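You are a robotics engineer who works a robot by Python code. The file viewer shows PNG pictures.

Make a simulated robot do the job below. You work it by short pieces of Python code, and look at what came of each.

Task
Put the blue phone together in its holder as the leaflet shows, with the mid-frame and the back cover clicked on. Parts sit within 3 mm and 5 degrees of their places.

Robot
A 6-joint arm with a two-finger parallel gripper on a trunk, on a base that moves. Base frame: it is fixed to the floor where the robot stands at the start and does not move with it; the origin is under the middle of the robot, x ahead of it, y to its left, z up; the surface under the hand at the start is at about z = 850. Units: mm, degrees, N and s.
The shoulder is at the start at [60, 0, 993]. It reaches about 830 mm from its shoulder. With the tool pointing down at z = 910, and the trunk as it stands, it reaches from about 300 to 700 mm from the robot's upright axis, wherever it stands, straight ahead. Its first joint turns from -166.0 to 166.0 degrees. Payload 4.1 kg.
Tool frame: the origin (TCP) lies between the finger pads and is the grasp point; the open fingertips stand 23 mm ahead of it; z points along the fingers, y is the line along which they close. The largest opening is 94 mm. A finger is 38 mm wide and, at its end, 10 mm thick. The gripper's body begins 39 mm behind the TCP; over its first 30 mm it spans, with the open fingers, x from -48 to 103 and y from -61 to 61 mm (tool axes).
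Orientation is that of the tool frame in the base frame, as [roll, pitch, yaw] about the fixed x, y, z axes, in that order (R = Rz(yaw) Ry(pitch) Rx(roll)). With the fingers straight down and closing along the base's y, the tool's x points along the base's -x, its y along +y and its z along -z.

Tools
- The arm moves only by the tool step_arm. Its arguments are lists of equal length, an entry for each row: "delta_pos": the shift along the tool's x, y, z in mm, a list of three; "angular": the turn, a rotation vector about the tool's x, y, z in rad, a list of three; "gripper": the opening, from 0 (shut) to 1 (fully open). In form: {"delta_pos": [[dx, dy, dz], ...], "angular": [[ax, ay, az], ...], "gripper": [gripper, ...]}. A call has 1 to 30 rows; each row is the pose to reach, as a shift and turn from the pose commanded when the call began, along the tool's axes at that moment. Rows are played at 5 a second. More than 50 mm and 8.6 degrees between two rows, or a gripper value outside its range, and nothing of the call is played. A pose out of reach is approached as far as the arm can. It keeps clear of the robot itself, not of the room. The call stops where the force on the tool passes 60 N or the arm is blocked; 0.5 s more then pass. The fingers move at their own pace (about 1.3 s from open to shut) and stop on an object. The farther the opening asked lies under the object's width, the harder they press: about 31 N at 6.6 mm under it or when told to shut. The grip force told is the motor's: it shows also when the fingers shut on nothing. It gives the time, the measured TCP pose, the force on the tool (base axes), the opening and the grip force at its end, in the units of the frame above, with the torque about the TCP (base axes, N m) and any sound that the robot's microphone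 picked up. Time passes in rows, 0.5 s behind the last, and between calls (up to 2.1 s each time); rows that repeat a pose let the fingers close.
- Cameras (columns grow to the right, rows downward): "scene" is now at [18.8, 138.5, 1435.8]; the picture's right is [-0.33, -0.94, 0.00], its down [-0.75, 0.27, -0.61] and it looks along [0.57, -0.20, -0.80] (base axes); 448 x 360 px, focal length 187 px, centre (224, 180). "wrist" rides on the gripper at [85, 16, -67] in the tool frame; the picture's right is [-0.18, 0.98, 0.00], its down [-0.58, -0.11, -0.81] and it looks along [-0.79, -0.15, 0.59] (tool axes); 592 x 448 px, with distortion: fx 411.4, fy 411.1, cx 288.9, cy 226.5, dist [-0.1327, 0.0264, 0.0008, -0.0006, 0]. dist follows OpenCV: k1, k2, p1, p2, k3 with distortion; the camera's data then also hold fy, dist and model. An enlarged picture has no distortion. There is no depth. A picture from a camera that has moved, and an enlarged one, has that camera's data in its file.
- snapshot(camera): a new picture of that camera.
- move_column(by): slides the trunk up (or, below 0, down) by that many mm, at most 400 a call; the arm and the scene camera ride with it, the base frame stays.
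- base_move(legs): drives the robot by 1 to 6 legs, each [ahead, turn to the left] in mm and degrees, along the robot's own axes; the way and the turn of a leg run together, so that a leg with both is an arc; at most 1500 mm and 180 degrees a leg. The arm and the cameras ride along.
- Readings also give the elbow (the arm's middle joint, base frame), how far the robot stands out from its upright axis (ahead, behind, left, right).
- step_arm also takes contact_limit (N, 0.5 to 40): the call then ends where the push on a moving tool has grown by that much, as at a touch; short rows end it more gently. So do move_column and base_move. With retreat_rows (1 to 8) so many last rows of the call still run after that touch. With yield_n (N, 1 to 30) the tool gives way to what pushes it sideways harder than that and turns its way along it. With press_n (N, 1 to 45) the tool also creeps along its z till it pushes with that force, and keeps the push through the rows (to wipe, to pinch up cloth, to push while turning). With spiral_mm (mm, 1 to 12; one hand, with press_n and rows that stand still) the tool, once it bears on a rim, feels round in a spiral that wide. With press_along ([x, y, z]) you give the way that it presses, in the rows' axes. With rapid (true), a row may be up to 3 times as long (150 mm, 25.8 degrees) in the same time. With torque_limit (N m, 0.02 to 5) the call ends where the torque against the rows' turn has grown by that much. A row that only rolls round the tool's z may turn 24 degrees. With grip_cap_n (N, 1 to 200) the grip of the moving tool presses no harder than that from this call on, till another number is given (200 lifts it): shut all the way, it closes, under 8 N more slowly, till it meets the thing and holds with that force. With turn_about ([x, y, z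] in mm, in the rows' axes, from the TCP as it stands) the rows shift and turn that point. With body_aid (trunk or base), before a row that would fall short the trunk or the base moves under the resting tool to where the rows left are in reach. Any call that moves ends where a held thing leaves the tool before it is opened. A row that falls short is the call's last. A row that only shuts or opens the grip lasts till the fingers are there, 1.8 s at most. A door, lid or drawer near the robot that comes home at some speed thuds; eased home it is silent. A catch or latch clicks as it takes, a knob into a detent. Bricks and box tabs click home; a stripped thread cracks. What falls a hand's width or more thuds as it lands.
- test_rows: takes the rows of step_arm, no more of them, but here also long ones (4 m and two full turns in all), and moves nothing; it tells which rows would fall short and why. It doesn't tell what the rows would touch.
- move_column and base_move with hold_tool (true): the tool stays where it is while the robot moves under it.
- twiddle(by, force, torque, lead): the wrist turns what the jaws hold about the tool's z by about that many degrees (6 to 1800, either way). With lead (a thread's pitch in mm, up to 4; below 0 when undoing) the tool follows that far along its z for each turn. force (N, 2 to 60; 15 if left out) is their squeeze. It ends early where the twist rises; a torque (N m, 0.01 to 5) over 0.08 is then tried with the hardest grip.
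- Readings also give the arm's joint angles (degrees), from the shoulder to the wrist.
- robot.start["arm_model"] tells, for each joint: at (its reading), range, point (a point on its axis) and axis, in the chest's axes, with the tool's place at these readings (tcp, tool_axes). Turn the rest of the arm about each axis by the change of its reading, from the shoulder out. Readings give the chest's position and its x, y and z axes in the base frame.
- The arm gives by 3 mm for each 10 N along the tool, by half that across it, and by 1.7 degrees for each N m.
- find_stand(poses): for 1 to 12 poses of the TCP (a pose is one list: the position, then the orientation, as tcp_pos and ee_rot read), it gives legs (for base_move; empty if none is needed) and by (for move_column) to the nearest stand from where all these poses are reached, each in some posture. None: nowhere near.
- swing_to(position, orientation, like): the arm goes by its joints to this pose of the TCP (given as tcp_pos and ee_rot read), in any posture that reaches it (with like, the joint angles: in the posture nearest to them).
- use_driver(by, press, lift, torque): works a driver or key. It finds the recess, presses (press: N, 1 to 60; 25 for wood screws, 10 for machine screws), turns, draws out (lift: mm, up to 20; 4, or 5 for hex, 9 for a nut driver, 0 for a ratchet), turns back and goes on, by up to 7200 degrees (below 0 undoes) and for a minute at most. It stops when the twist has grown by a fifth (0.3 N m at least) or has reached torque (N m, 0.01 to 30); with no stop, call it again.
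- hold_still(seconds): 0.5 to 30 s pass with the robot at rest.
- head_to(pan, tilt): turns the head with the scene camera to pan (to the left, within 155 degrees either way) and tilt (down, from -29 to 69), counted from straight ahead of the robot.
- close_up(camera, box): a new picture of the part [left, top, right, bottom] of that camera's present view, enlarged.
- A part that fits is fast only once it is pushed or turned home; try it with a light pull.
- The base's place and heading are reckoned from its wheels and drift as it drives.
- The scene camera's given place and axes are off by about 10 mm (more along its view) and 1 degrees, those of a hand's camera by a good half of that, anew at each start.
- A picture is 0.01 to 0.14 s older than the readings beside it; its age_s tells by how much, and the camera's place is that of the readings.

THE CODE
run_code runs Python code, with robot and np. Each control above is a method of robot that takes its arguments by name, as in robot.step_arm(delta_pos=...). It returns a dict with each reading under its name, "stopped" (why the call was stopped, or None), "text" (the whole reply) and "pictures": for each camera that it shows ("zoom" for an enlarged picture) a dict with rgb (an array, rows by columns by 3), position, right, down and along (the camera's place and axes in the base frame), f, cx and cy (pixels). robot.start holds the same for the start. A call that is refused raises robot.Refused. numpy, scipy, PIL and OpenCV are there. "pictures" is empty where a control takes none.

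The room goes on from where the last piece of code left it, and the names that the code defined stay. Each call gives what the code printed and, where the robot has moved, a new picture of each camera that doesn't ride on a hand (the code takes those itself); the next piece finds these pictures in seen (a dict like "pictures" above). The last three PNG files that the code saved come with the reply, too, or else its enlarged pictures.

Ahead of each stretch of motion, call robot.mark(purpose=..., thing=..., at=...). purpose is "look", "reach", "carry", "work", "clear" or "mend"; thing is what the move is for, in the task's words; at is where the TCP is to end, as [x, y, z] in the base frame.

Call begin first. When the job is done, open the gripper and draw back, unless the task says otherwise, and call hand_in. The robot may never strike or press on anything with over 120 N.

Request:
begin()

```text
The code runs in /workdir/runs/start0.
t: 0.0
tcp_pos: [399.4, 155.0, 1157.8]
ee_rot: [180.0, 0.0, -179.9]
contact_force: [0.5, -0.1, 0.4]
torque: [0.0, 0.02, -0.02]
grip_width: 94.1
grip_force: 0.0
joint angles: [-24.4, 0.2, 0.0, 90.9, 0.0, 89.0, 24.4]
elbow: [94.8, 13.8, 1306.4]
trunk travel left (down, up): [-423.0, 167.0]
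robot x, y, heading: [2.7, 1.9, 0.1]
stands out: [450.0, 255.0, 272.0, 268.0]
chest position: [-0.8, 0.8, 994.1]
chest axes: [[1.0, 0.0, 0.0], [0.0, 1.0, -0.0001], [0.0, 0.0001, 1.0]]
head pan, tilt: [-19.6, 52.7]
at 0 s; pictures: scene
```

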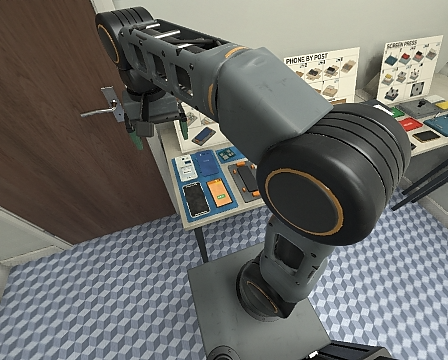

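```python
from PIL import Image
import json
print({k:v for k,v in robot.start.items() if k not in('pictures','text')})
r=robot.snapshot(camera='wrist')
print(r['text'])
p=r['pictures']['wrist']
print({k:v for k,v in p.items() if k!='rgb'})
Image.fromarray(p['rgb']).save('w0.png')
r=robot.close_up(camera='scene',box=[160,110,280,230])
p=r['pictures']['zoom']
print({k:v for k,v in p.items() if k!='rgb'},p['rgb'].shape)
Image.fromarray(p['rgb']).save('z0.png')
```

```text
{'stopped': None, 't': 0.0, 'tcp_pos': [399.4, 155.0, 1157.8], 'ee_rot': [180.0, 0.0, -179.9], 'contact_force': [0.5, -0.1, 0.4], 'torque': [0.0, 0.02, -0.02], 'grip_width': 94.1, 'grip_force': 0.0, 'joint angles': [-24.4, 0.2, 0.0, 90.9, 0.0, 89.0, 24.4], 'elbow': [94.8, 13.8, 1306.4], 'trunk travel left (down, up)': [-423.0, 167.0], 'robot x, y, heading': [2.7, 1.9, 0.1], 'stands out': [450.0, 255.0, 272.0, 268.0], 'chest position': [-0.8, 0.8, 994.1], 'chest axes': [[1.0, 0.0, 0.0], [0.0, 1.0, -0.0001], [0.0, 0.0001, 1.0]], 'head pan, tilt': [-19.6, 52.7], 'arm_model': {'at': [-24.44, 0.17, 0.0, 90.88, 0.0, 88.95, 24.43], 'range': [[-164.0, 164.0], [-84.0, 118.0], [0.0, 0.0], [2.0, 147.0], [-164.0, 164.0], [-115.0, 115.0], [-172.0, 172.0]], 'point': [[60.0, -0.1, -160.8], [60.0, -0.1, 0.1], [60.3, 0.0, 93.7], [93.8, 15.3, 312.1], [192.6, 60.1, 346.4], [401.1, 154.9, 342.2], [401.1, 154.9, 272.2]], 'axis': [[0.0, 0.0001, -1.0], [-0.4137, 0.9104, 0.0001], [0.0, 0.0, 0.0], [-0.4137, 0.9104, 0.0001], [0.9103, 0.4136, -0.0183], [-0.4137, 0.9104, 0.0], [0.0, 0.0, -1.0]], 'slides': [False, False, False, False, False, False, False], 'tcp': [401.1, 154.8, 165.2], 'tool_axes': [[-1.0, -0.0001, 0.0], [-0.0001, 1.0, 0.0], [0.0, 0.0, -1.0]]}}
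taken
{'position': array([ 316.6,  173. , 1224.8]), 'right': array([ 1.847e-01,  9.828e-01, -2.000e-04]), 'down': array([ 0.5821, -0.1093,  0.8057]), 'along': array([ 0.7918, -0.149 , -0.5923]), 'f': 411.4, 'cx': 288.9, 'cy': 226.5, 'fy': 411.1, 'dist': array([-0.1327,  0.0264,  0.0008, -0.0006,  0.    ]), 'model': 'radial', 'age_s': 0.02}
{'position': array([  18.8,  138.5, 1435.8]), 'right': array([-3.349e-01, -9.422e-01,  1.000e-04]), 'down': array([-0.7492,  0.2663, -0.6065]), 'along': array([ 0.5714, -0.2032, -0.7951]), 'f': 561.7, 'cx': 236.0, 'cy': 210.0, 'age_s': 0.029} (360, 448, 3)
at 0 s; pictures: w0.png, z0.png
```

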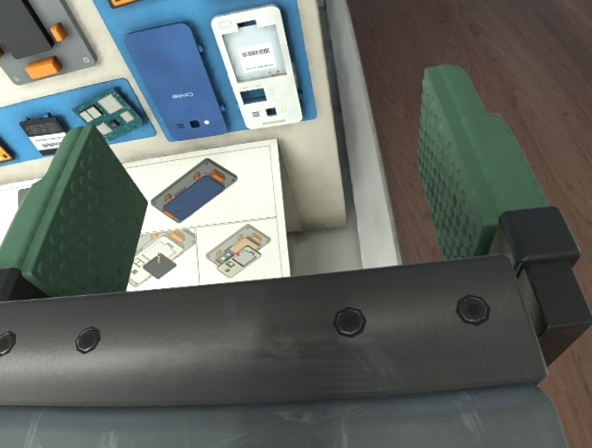

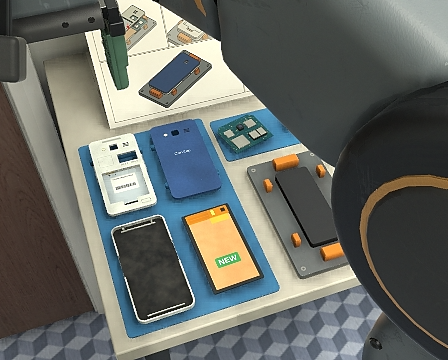

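```python
def zoom(cam,box,name,rot=False,scale=2):
    r=robot.close_up(camera=cam,box=box)
    p=r['pictures']['zoom']
    im=Image.fromarray(p['rgb'])
    if rot: im=im.rotate(180)
    if scale!=1: im=im.resize((im.width*scale,im.height*scale),Image.LANCZOS)
    im.save(name)
    return p
p=zoom('scene',[165,100,245,165],'a.png')
p=zoom('wrist',[0,0,320,300],'b.png',True)
p=zoom('scene',[260,20,448,170],'c.png')
```

```text
at 0 s; pictures: a.png, b.png, c.png
```

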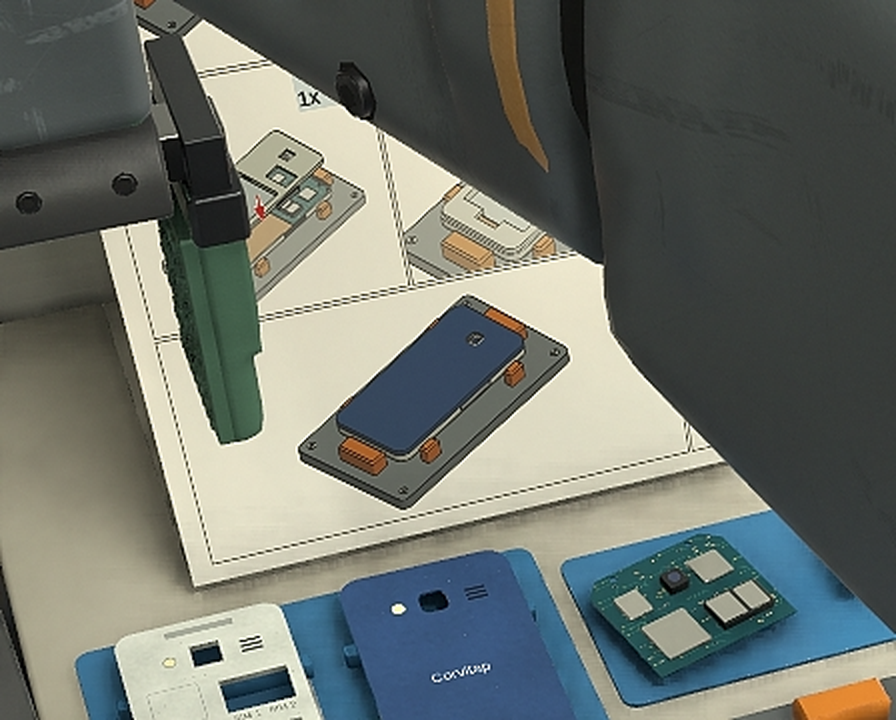

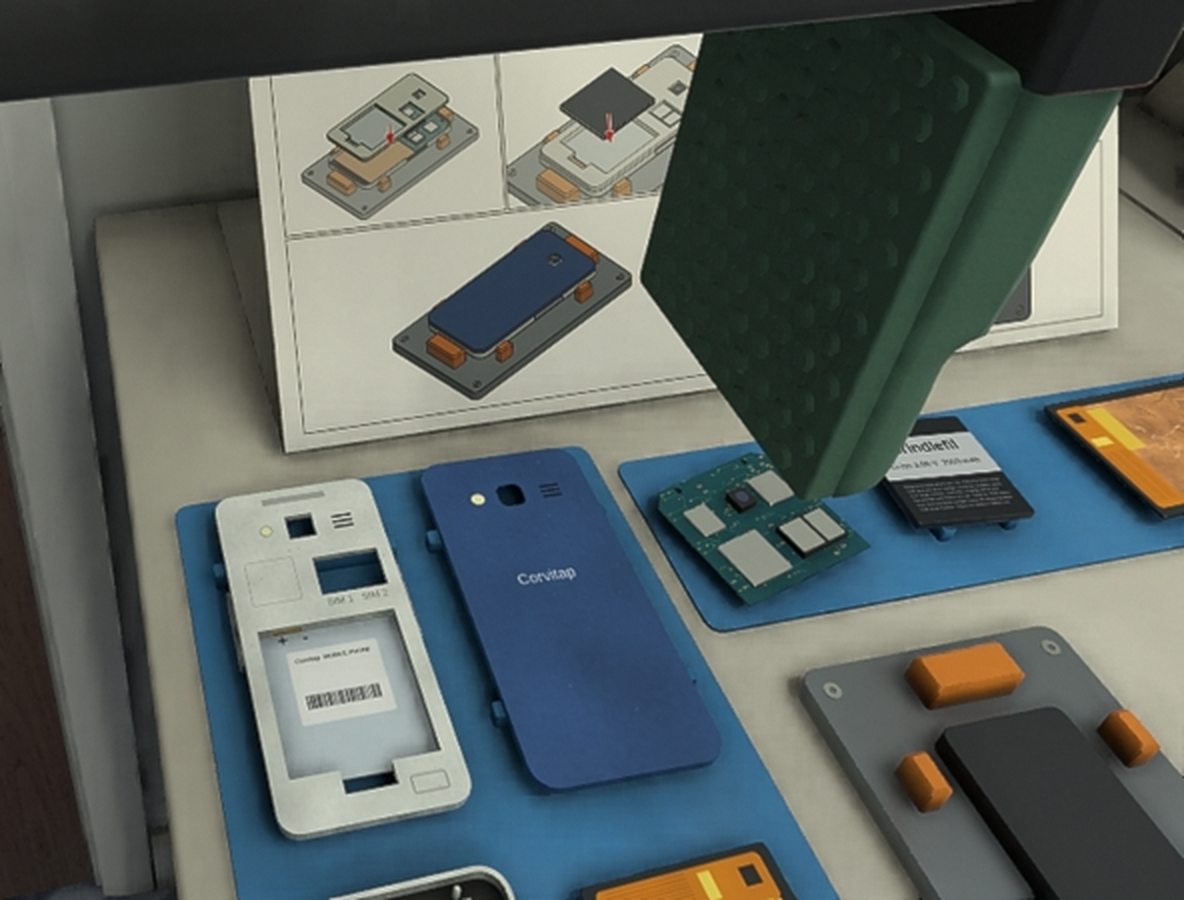

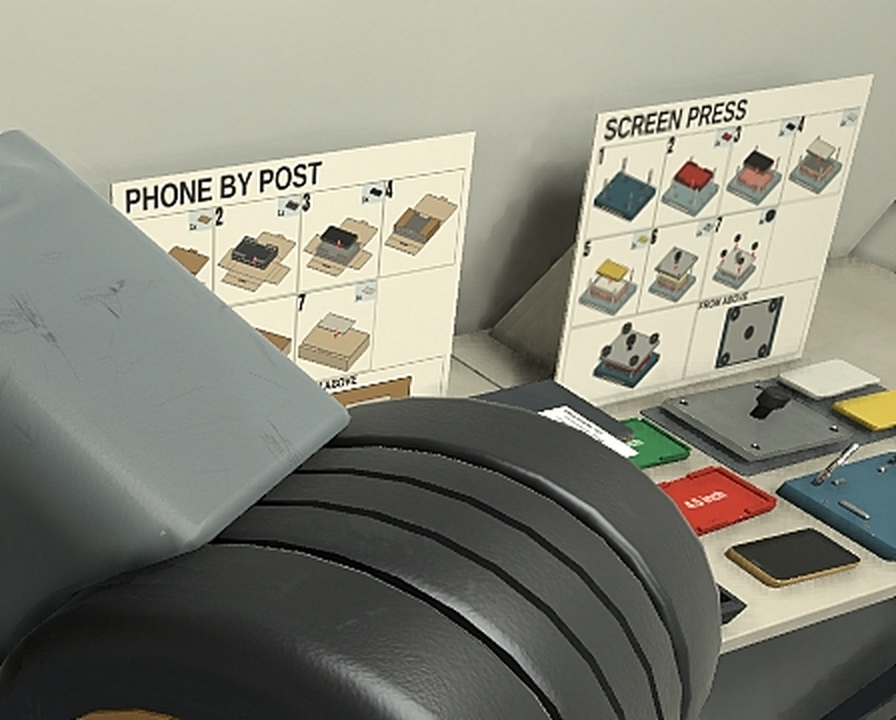

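```python
import cv2
from scipy.spatial.transform import Rotation as Rot
def ray(p,u,v):
    if 'dist' in p:
        K=np.array([[p['f'],0,p['cx']],[0,p['fy'],p['cy']],[0,0,1]])
        x,y=cv2.undistortPointsIter(np.array([[[u,v]]],float),K,np.array(p['dist']),None,None,(3,50,1e-9))[0,0]
    else:
        x=(u-p['cx'])/p['f'];y=(v-p['cy'])/p.get('fy',p['f'])
    d=np.array(p['along'])+x*np.array(p['right'])+y*np.array(p['down'])
    return np.array(p['position'],float),d/np.linalg.norm(d)
def onz(p,u,v,z):
    o,d=ray(p,u,v);return o+d*(z-o[2])/d[2]
def proj(p,P):
    P=np.atleast_2d(P)-np.array(p['position'])
    x=P@np.array(p['right']);y=P@np.array(p['down']);z=P@np.array(p['along'])
    x=x/z;y=y/z
    if 'dist' in p:
        k1,k2,p1,p2,k3=p['dist'];r2=x*x+y*y;k=1+k1*r2+k2*r2**2+k3*r2**3
        x,y=x*k+2*p1*x*y+p2*(r2+2*x*x),y*k+p1*(r2+2*y*y)+2*p2*x*y
    return np.stack([p['cx']+p['f']*x,p['cy']+p.get('fy',p['f'])*y],-1)
def tri(obs):
    A=np.zeros((3,3));b=np.zeros(3);R=[]
    for p,u,v in obs:
        o,d=ray(p,u,v);M=np.eye(3)-np.outer(d,d);A+=M;b+=M@o;R.append((o,M))
    X=np.linalg.solve(A,b)
    return X,[float(np.linalg.norm(M@(X-o))) for o,M in R]
np.set_printoptions(precision=2,suppress=True,linewidth=150)
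S0=robot.snapshot(camera='scene')['pictures']['scene']
W0=robot.snapshot(camera='wrist')['pictures']['wrist']
for n,(u,v) in dict(mid=(186,167),cover=(207,163),front=(196,199),scr=(220,193),board=(226,155),holder=(247,179),leafL=(182,153),leaf2=(246,142),tabc=(184,230)).items():
    print(n,onz(S0,u,v,855))
for n,(u,v) in dict(mid=(257,67),cover=(175,82),board=(108,113),bat=(43,135),leafL=(277,139),leaf2=(0,185)).items():
    print(n,onz(W0,u,v,855))
p=zoom('scene',[165,140,245,225],'a.png')
p=zoom('scene',[210,140,280,210],'b.png')
```

```text
mid [552.09 115.03 855.  ]
cover [544.52  27.2  855.  ]
front [388.6  114.61 855.  ]
scr [384.07  24.33 855.  ]
board [562.   -63.88 855.  ]
holder [410.66 -96.49 855.  ]
leafL [638.13 113.7  855.  ]
leaf2 [ 610.1  -179.56  855.  ]
tabc [287.53 180.52 855.  ]
mid [538.14  98.61 855.  ]
cover [537.96  10.16 855.  ]
board [559.49 -81.2  855.  ]
bat [ 570.89 -178.88  855.  ]
leafL [636.5   98.47 855.  ]
leaf2 [ 637.33 -303.89  855.  ]
at 0 s; pictures: a.png, b.png
```

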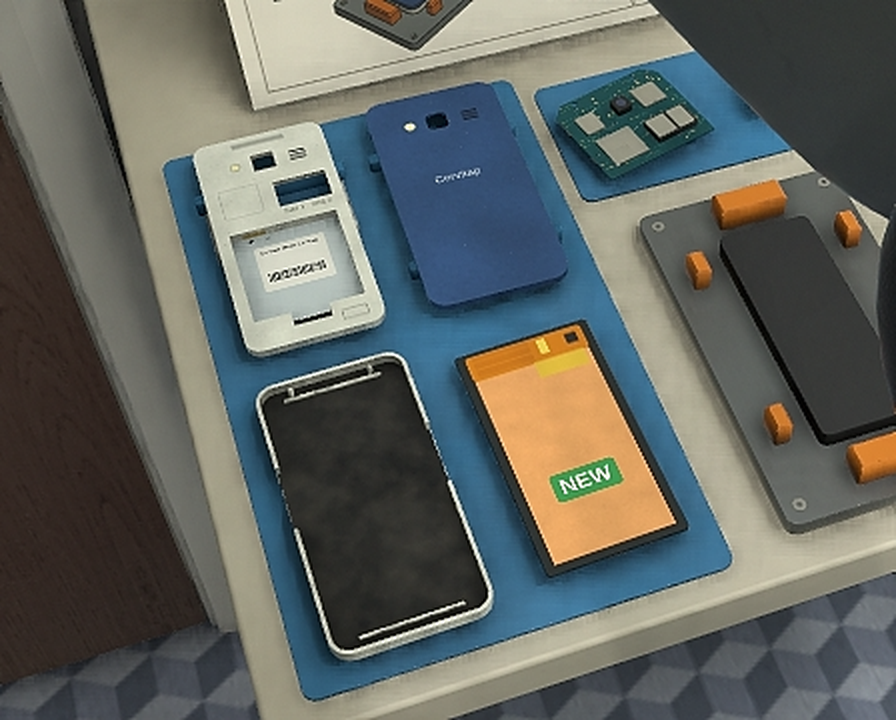

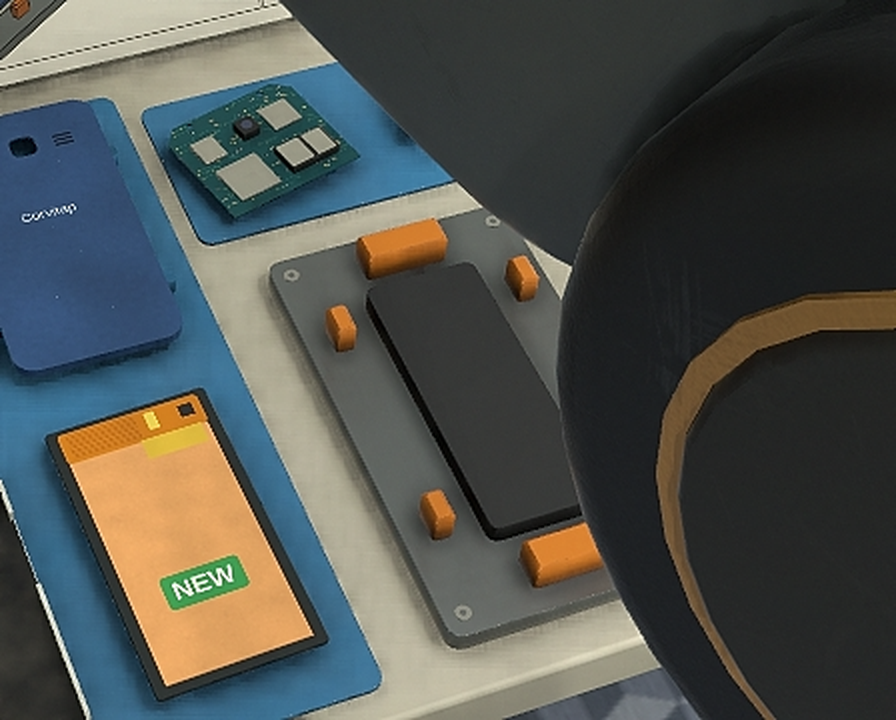

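```python
import time,pickle
def mosaic(cam,box=None,k=3):
    W,H=(592,448) if cam=='wrist' else (448,360)
    if box is None: box=[0,0,W,H]
    tw,th=W/k,H/k
    nx=max(1,int(np.ceil((box[2]-box[0]-tw)/(tw*0.88)))+1);ny=max(1,int(np.ceil((box[3]-box[1]-th)/(th*0.88)))+1)
    tiles=[]
    for y in np.linspace(box[1],max(box[1],box[3]-th),ny):
        for x in np.linspace(box[0],max(box[0],box[2]-tw),nx):
            x=min(x,W-tw);y=min(y,H-th)
            tiles.append(robot.close_up(camera=cam,box=[float(x),float(y),float(x+tw),float(y+th)])['pictures']['zoom'])
    f=(411.4 if cam=='wrist' else 187.2)*k
    x0=min(-t['cx']/t['f'] for t in tiles);x1=max((t['rgb'].shape[1]-t['cx'])/t['f'] for t in tiles)
    y0=min(-t['cy']/t['f'] for t in tiles);y1=max((t['rgb'].shape[0]-t['cy'])/t['f'] for t in tiles)
    cx=-x0*f;cy=-y0*f;w=int((x1-x0)*f);h=int((y1-y0)*f)
    acc=np.zeros((h,w,3),np.float32);ws=np.zeros((h,w),np.float32)
    for t in tiles:
        s=f/t['f'];M=np.array([[s,0,cx-s*t['cx']],[0,s,cy-s*t['cy']]])
        hh,ww=t['rgb'].shape[:2]
        m=np.outer(np.minimum(np.arange(hh),np.arange(hh)[::-1]).clip(0,20),np.minimum(np.arange(ww),np.arange(ww)[::-1]).clip(0,20)).astype(np.float32)
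        m=cv2.warpAffine(m,M,(w,h))
        acc+=cv2.warpAffine(t['rgb'].astype(np.float32),M,(w,h),flags=cv2.INTER_CUBIC,borderMode=cv2.BORDER_REPLICATE)*m[...,None];ws+=m
    p={k_:np.array(tiles[0][k_]) for k_ in('position','right','down','along')}
    p.update(f=f,cx=cx,cy=cy,rgb=(acc/np.maximum(ws,1e-6)[...,None]).clip(0,255).astype(np.uint8),cam=cam)
    return p
t=time.time()
MW0=mosaic('wrist',[0,0,592,330],4);MS0=mosaic('scene',[115,90,290,240],6)
print(time.time()-t,MW0['rgb'].shape,MS0['rgb'].shape)
z=robot.close_up(camera='wrist',box=[0,0,148,112])['pictures']['zoom'];print({k:v for k,v in z.items() if k!='rgb'},z['rgb'].shape)
Image.fromarray(MW0['rgb']).rotate(180).save('a.png');Image.fromarray(MS0['rgb']).save('b.png')
```

```text
19.887513399124146 (1495, 2663, 3) (899, 1049, 3)
{'position': array([ 316.6,  173. , 1224.8]), 'right': array([ 0.18,  0.98, -0.  ]), 'down': array([ 0.58, -0.11,  0.81]), 'along': array([ 0.79, -0.15, -0.59]), 'f': 1360.8, 'cx': 1069.3, 'cy': 839.8, 'age_s': 0.02} (450, 592, 3)
at 0 s; pictures: b.png
```

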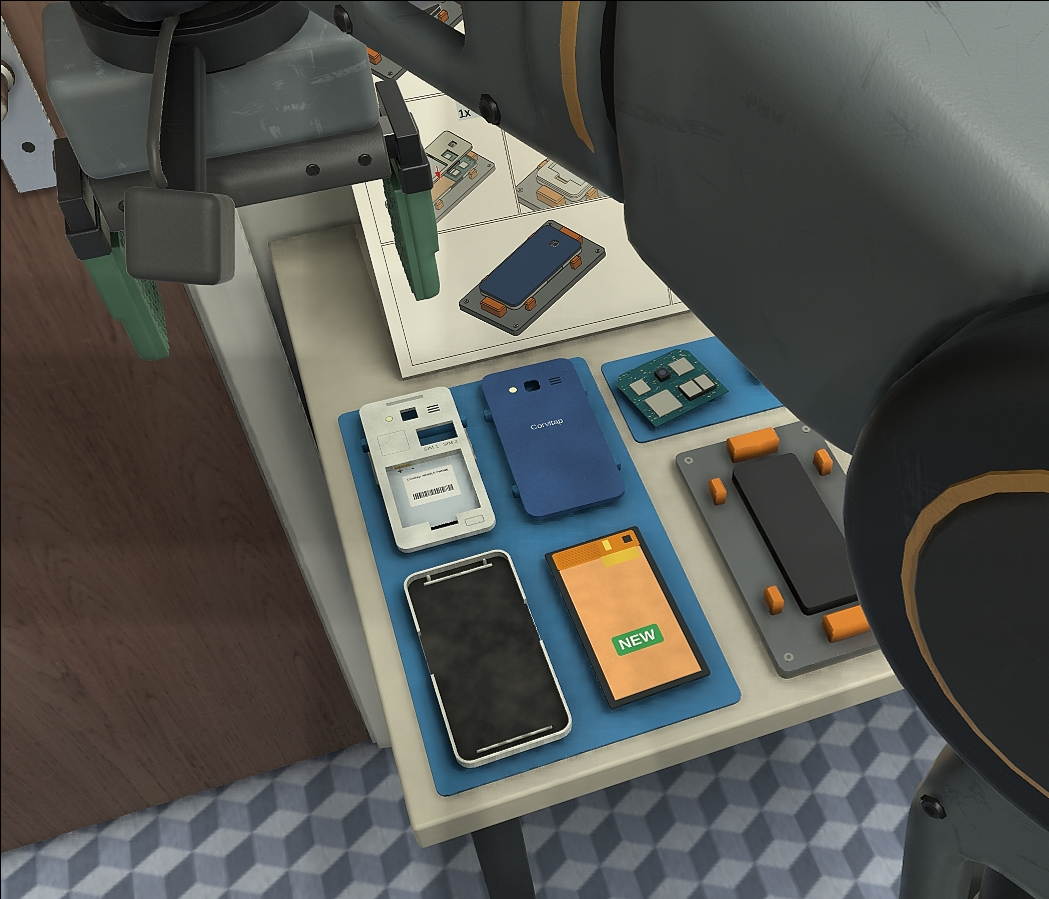

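View /workdir/runs/start0/a.png

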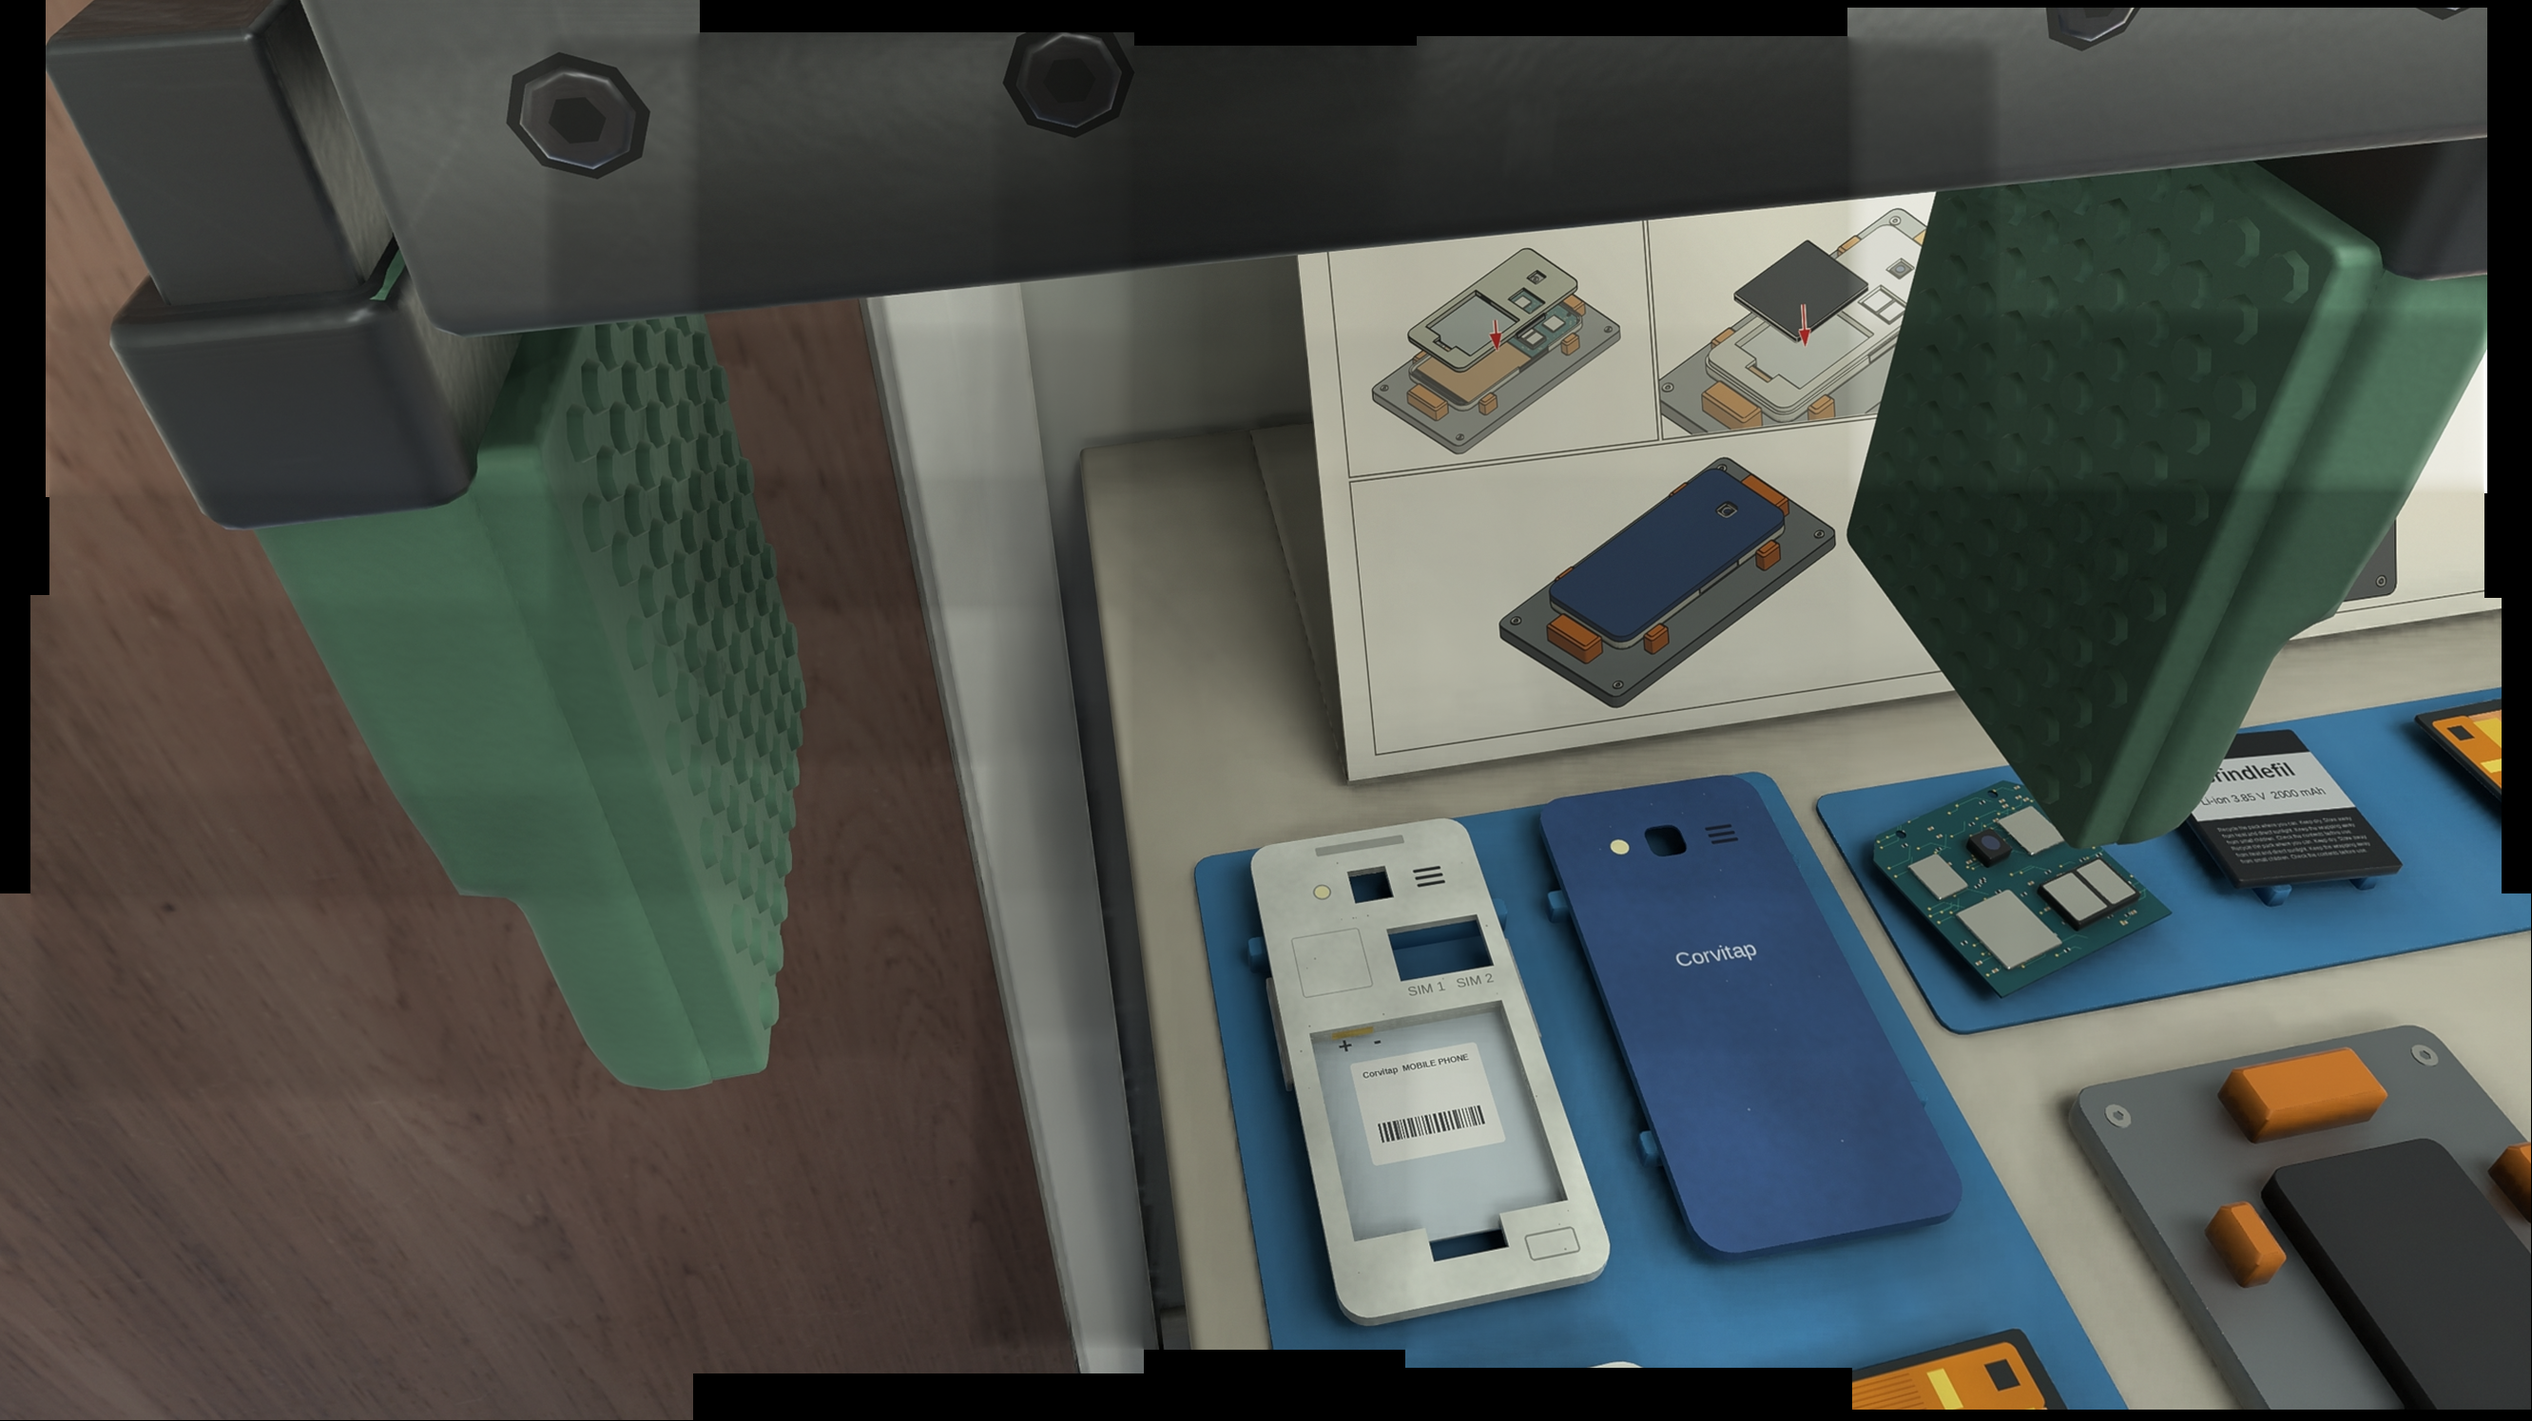

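```python
from scipy.interpolate import PchipInterpolator
ST={'r':robot.start,'g':1.0}
def Rm(e): return Rot.from_euler('xyz',e,degrees=True).as_matrix()
def Rdown(yaw=0,pitch=0,roll=0):
    return Rot.from_euler('z',yaw,degrees=True).as_matrix()@Rot.from_euler('y',pitch,degrees=True).as_matrix()@Rot.from_euler('x',roll,degrees=True).as_matrix()@np.diag([-1.,1,-1])
def pose(): return np.array(ST['r']['tcp_pos'],float),Rm(ST['r']['ee_rot'])
def show(r):
    print({k:r.get(k) for k in('t','tcp_pos','ee_rot','contact_force','torque','grip_width','grip_force','stopped')})
    ex=[l for l in r['text'].split('\n') if not l.startswith(('t:','tcp_pos','ee_rot','contact_force:','torque:','grip_','joint a','elbow','trunk','robot x','stands','chest','head'))]
    if ex: print('  ',ex)
def step(dp,an,g,**kw):
    r=robot.step_arm(delta_pos=[list(map(float,d)) for d in dp],angular=[list(map(float,a)) for a in an],gripper=[float(x) for x in g],**kw)
    ST['r']=r;ST['g']=float(g[-1]);show(r);return r
def plan(wps,R1=None,g=None,v=32,nmin=3,rot_span=(0,1),g_span=(0,1),rnd=18):
    P0,R0=pose()
    pts=np.array([P0]+[np.array(w,float) for w in wps])
    # polyline with rounded corners
    dense=[pts[0]]
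    for i in range(1,len(pts)-1):
        a,b,c=pts[i-1],pts[i],pts[i+1];la=np.linalg.norm(b-a);lc=np.linalg.norm(c-b)
        p0=b+(a-b)/la*min(rnd,la*.5);p2=b+(c-b)/lc*min(rnd,lc*.5)
        for t in np.linspace(0,1,12): dense.append((1-t)**2*p0+2*t*(1-t)*b+t*t*p2)
    dense.append(pts[-1]);dense=np.array(dense)
    s=np.r_[0,np.cumsum(np.linalg.norm(np.diff(dense,axis=0),axis=1)+1e-9)]
    rv=np.zeros(3) if R1 is None else Rot.from_matrix(R0.T@R1).as_rotvec()
    n=int(max(nmin,np.ceil(s[-1]*1.5/v),np.ceil(np.degrees(np.linalg.norm(rv))*1.5/7/(rot_span[1]-rot_span[0]))));n=min(n,30)
    t=np.arange(1,n+1)/n;u=3*t*t-2*t**3
    P=np.stack([np.interp(u*s[-1],s,dense[:,k]) for k in range(3)],1)
    ur=np.clip((u-rot_span[0])/(rot_span[1]-rot_span[0]),0,1)
    g0=ST['g'];g=g0 if g is None else g
    gs=np.where(u>=g_span[0],g,g0)
    return (P-P0)@R0,ur[:,None]*rv,gs
def go(wps,R1=None,g=None,v=32,nmin=3,rot_span=(0,1),g_span=(0,1),rnd=18,**kw):
    return step(*plan(wps,R1,g,v,nmin,rot_span,g_span,rnd),**kw)
def tag(p):
    p['P'],p['R']=pose();p['gw']=ST['r']['grip_width'];p['chest']=np.array(ST['r']['chest position']);return p
tag(MW0);tag(MS0)
robot.mark(purpose='reach',thing='front frame of the phone',at=[350,100,985])
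r=go([[350,100,985]],Rdown(),g=0.88)
print(r['text'])
```

```text
{'t': 2.2, 'tcp_pos': [352.6, 99.9, 986.6], 'ee_rot': [180.0, 0.0, -179.9], 'contact_force': [0.4, 0.2, -0.2], 'torque': [0.01, 0.01, 0.03], 'grip_width': 83.0, 'grip_force': 0.0, 'stopped': None}
   ["joints allow a turn about the tool's z of: [150.0, -190.0]"]
t: 2.2
tcp_pos: [352.6, 99.9, 986.6]
ee_rot: [180.0, 0.0, -179.9]
contact_force: [0.4, 0.2, -0.2]
torque: [0.01, 0.01, 0.03]
grip_width: 83.0
grip_force: 0.0
joint angles: [-18.9, -6.4, 0.0, 127.5, 0.0, 58.9, 18.9]
elbow: [59.6, 1.1, 1306.7]
joints allow a turn about the tool's z of: [150.0, -190.0]
trunk travel left (down, up): [-423.0, 167.0]
robot x, y, heading: [2.7, 1.9, 0.1]
stands out: [402.0, 255.0, 272.0, 268.0]
chest position: [-0.8, 0.8, 994.1]
chest axes: [[1.0, 0.0, 0.0], [0.0, 1.0, 0.0], [0.0, 0.0, 1.0]]
head pan, tilt: [-19.6, 52.7]
at 2 s; pictures: scene
```

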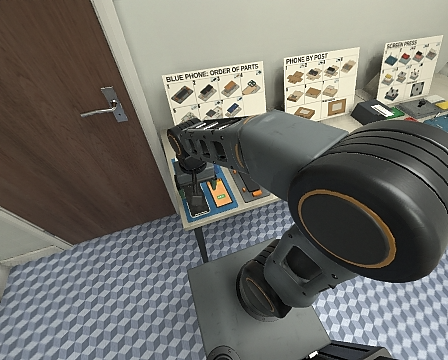

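```python
MS1=tag(mosaic('scene',[155,55,290,240],6))
MW1=tag(mosaic('wrist',[0,0,592,300],4))
Image.fromarray(MS1['rgb'][:450,:700]).resize((1750,1125),Image.LANCZOS).save('a.png')
im=Image.fromarray(MW1['rgb']).rotate(180);im.resize((im.width*2//3,im.height*2//3),Image.LANCZOS).save('b.png')
```

```text
at 2 s; pictures: a.png, b.png
```

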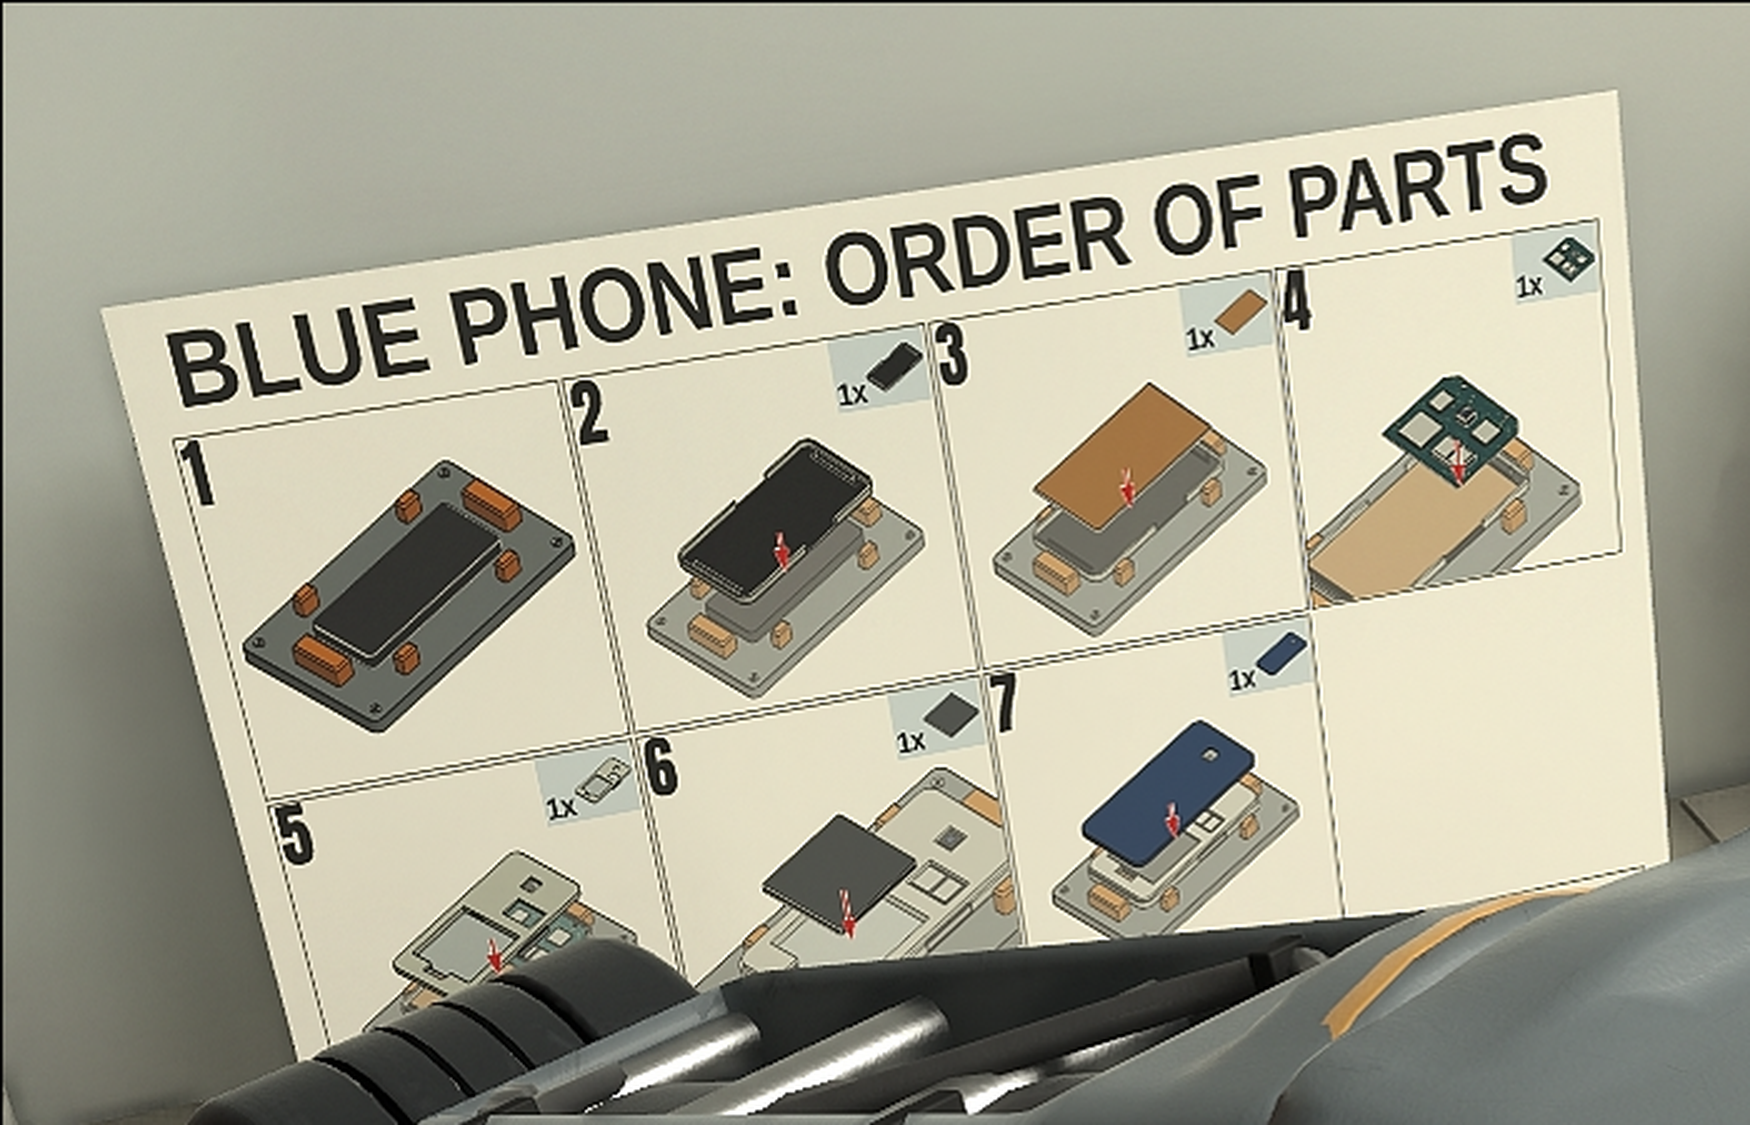

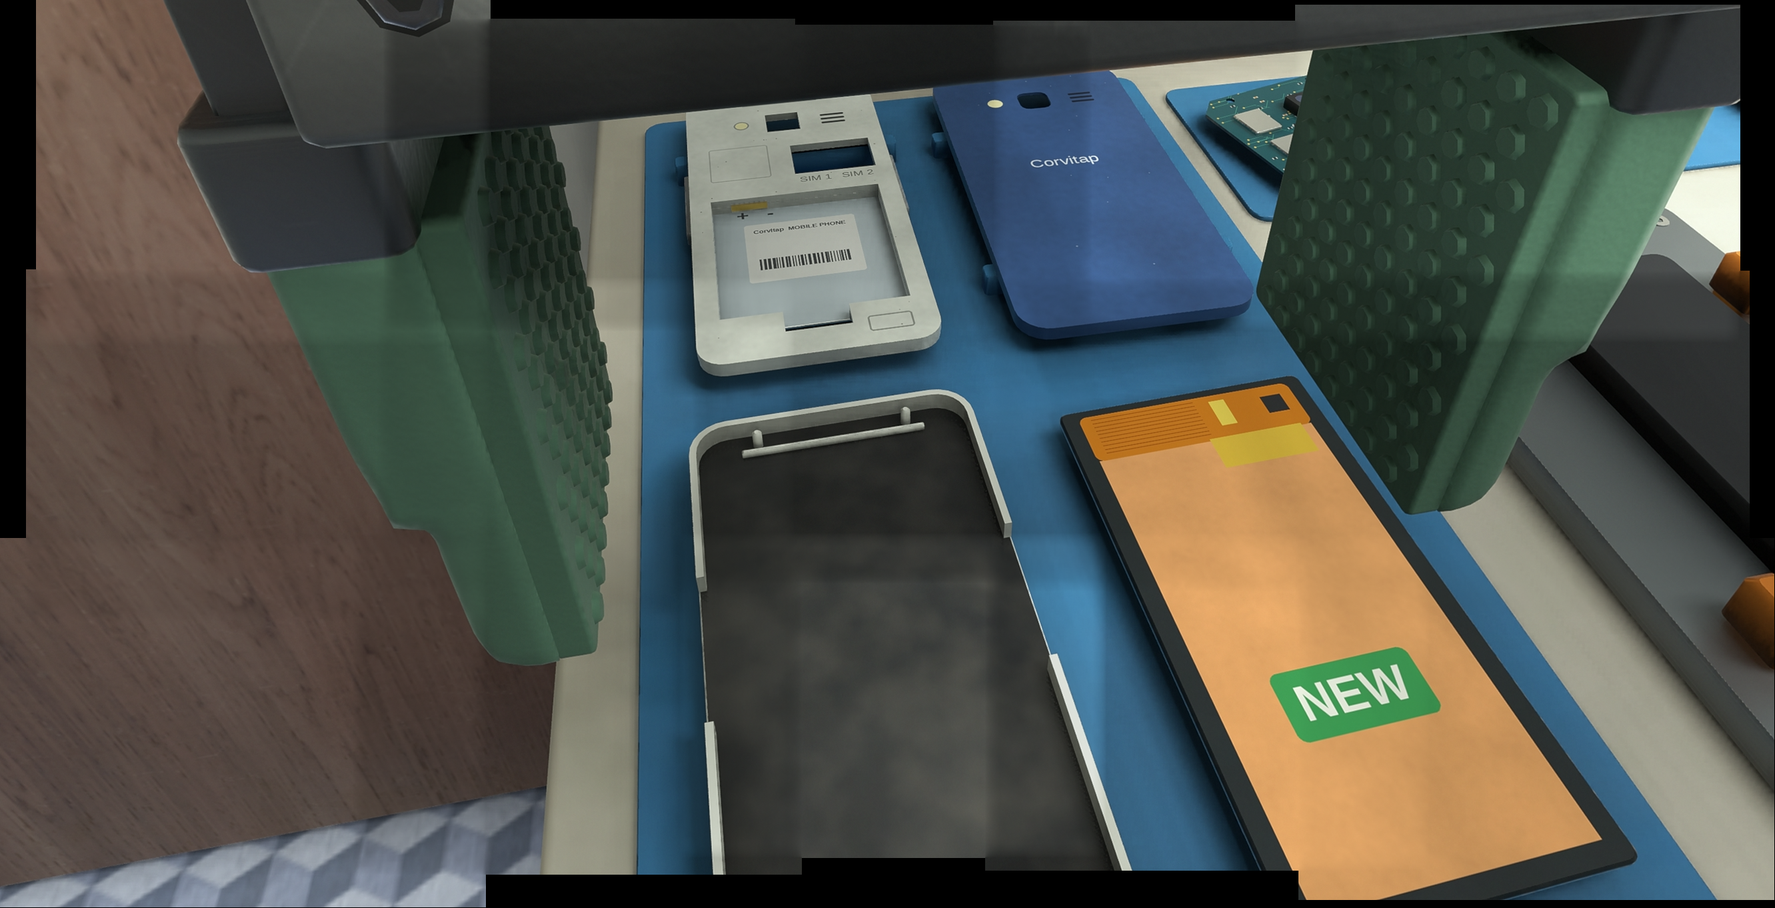

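```python
from PIL import ImageDraw
def ortho(p,z,xr,yr,s=5):
    xs=np.arange(xr[1],xr[0],-1/s);ys=np.arange(yr[1],yr[0],-1/s)
    X,Y=np.meshgrid(xs,ys,indexing='ij')
    uv=proj(p,np.stack([X.ravel(),Y.ravel(),np.full(X.size,z)],1)).reshape(X.shape+(2,)).astype(np.float32)
    return cv2.remap(p['rgb'],uv[...,0],uv[...,1],cv2.INTER_CUBIC)
def grid(img,xr,yr,s=5,d=10,lines=True):
    im=Image.fromarray(img).convert('RGBA');ov=Image.new('RGBA',im.size);D=ImageDraw.Draw(ov)
    for x in np.arange(np.ceil(xr[0]/d)*d,xr[1],d):
        v=(xr[1]-x)*s;D.line([0,v,im.width if lines else 8,v],fill=(255,255,0,70));D.text((2,v-10),'%g'%x,fill=(255,0,0,255))
    for y in np.arange(np.ceil(yr[0]/d)*d,yr[1],d):
        u=(yr[1]-y)*s;D.line([u,0,u,im.height if lines else 8],fill=(255,255,0,70));D.text((u+2,2),'%g'%y,fill=(255,0,0,255))
    return Image.alpha_composite(im,ov).convert('RGB')
def og(p,z,xr,yr,s=5,d=10,lines=True): return grid(ortho(p,z,xr,yr,s),xr,yr,s,d,lines)
def hcat(ims):
    o=Image.new('RGB',(sum(i.width for i in ims),max(i.height for i in ims)));x=0
    for i in ims:o.paste(i,(x,0));x+=i.width
    return o
xr=(290,640);yr=(-230,170)
og(MW0,860,xr,yr,3,20).save('a.png');og(MW1,860,xr,yr,3,20).save('b.png');og(MS0,860,xr,yr,3,20).save('c.png')
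```

```text
at 2 s; pictures: a.png, b.png, c.png
```

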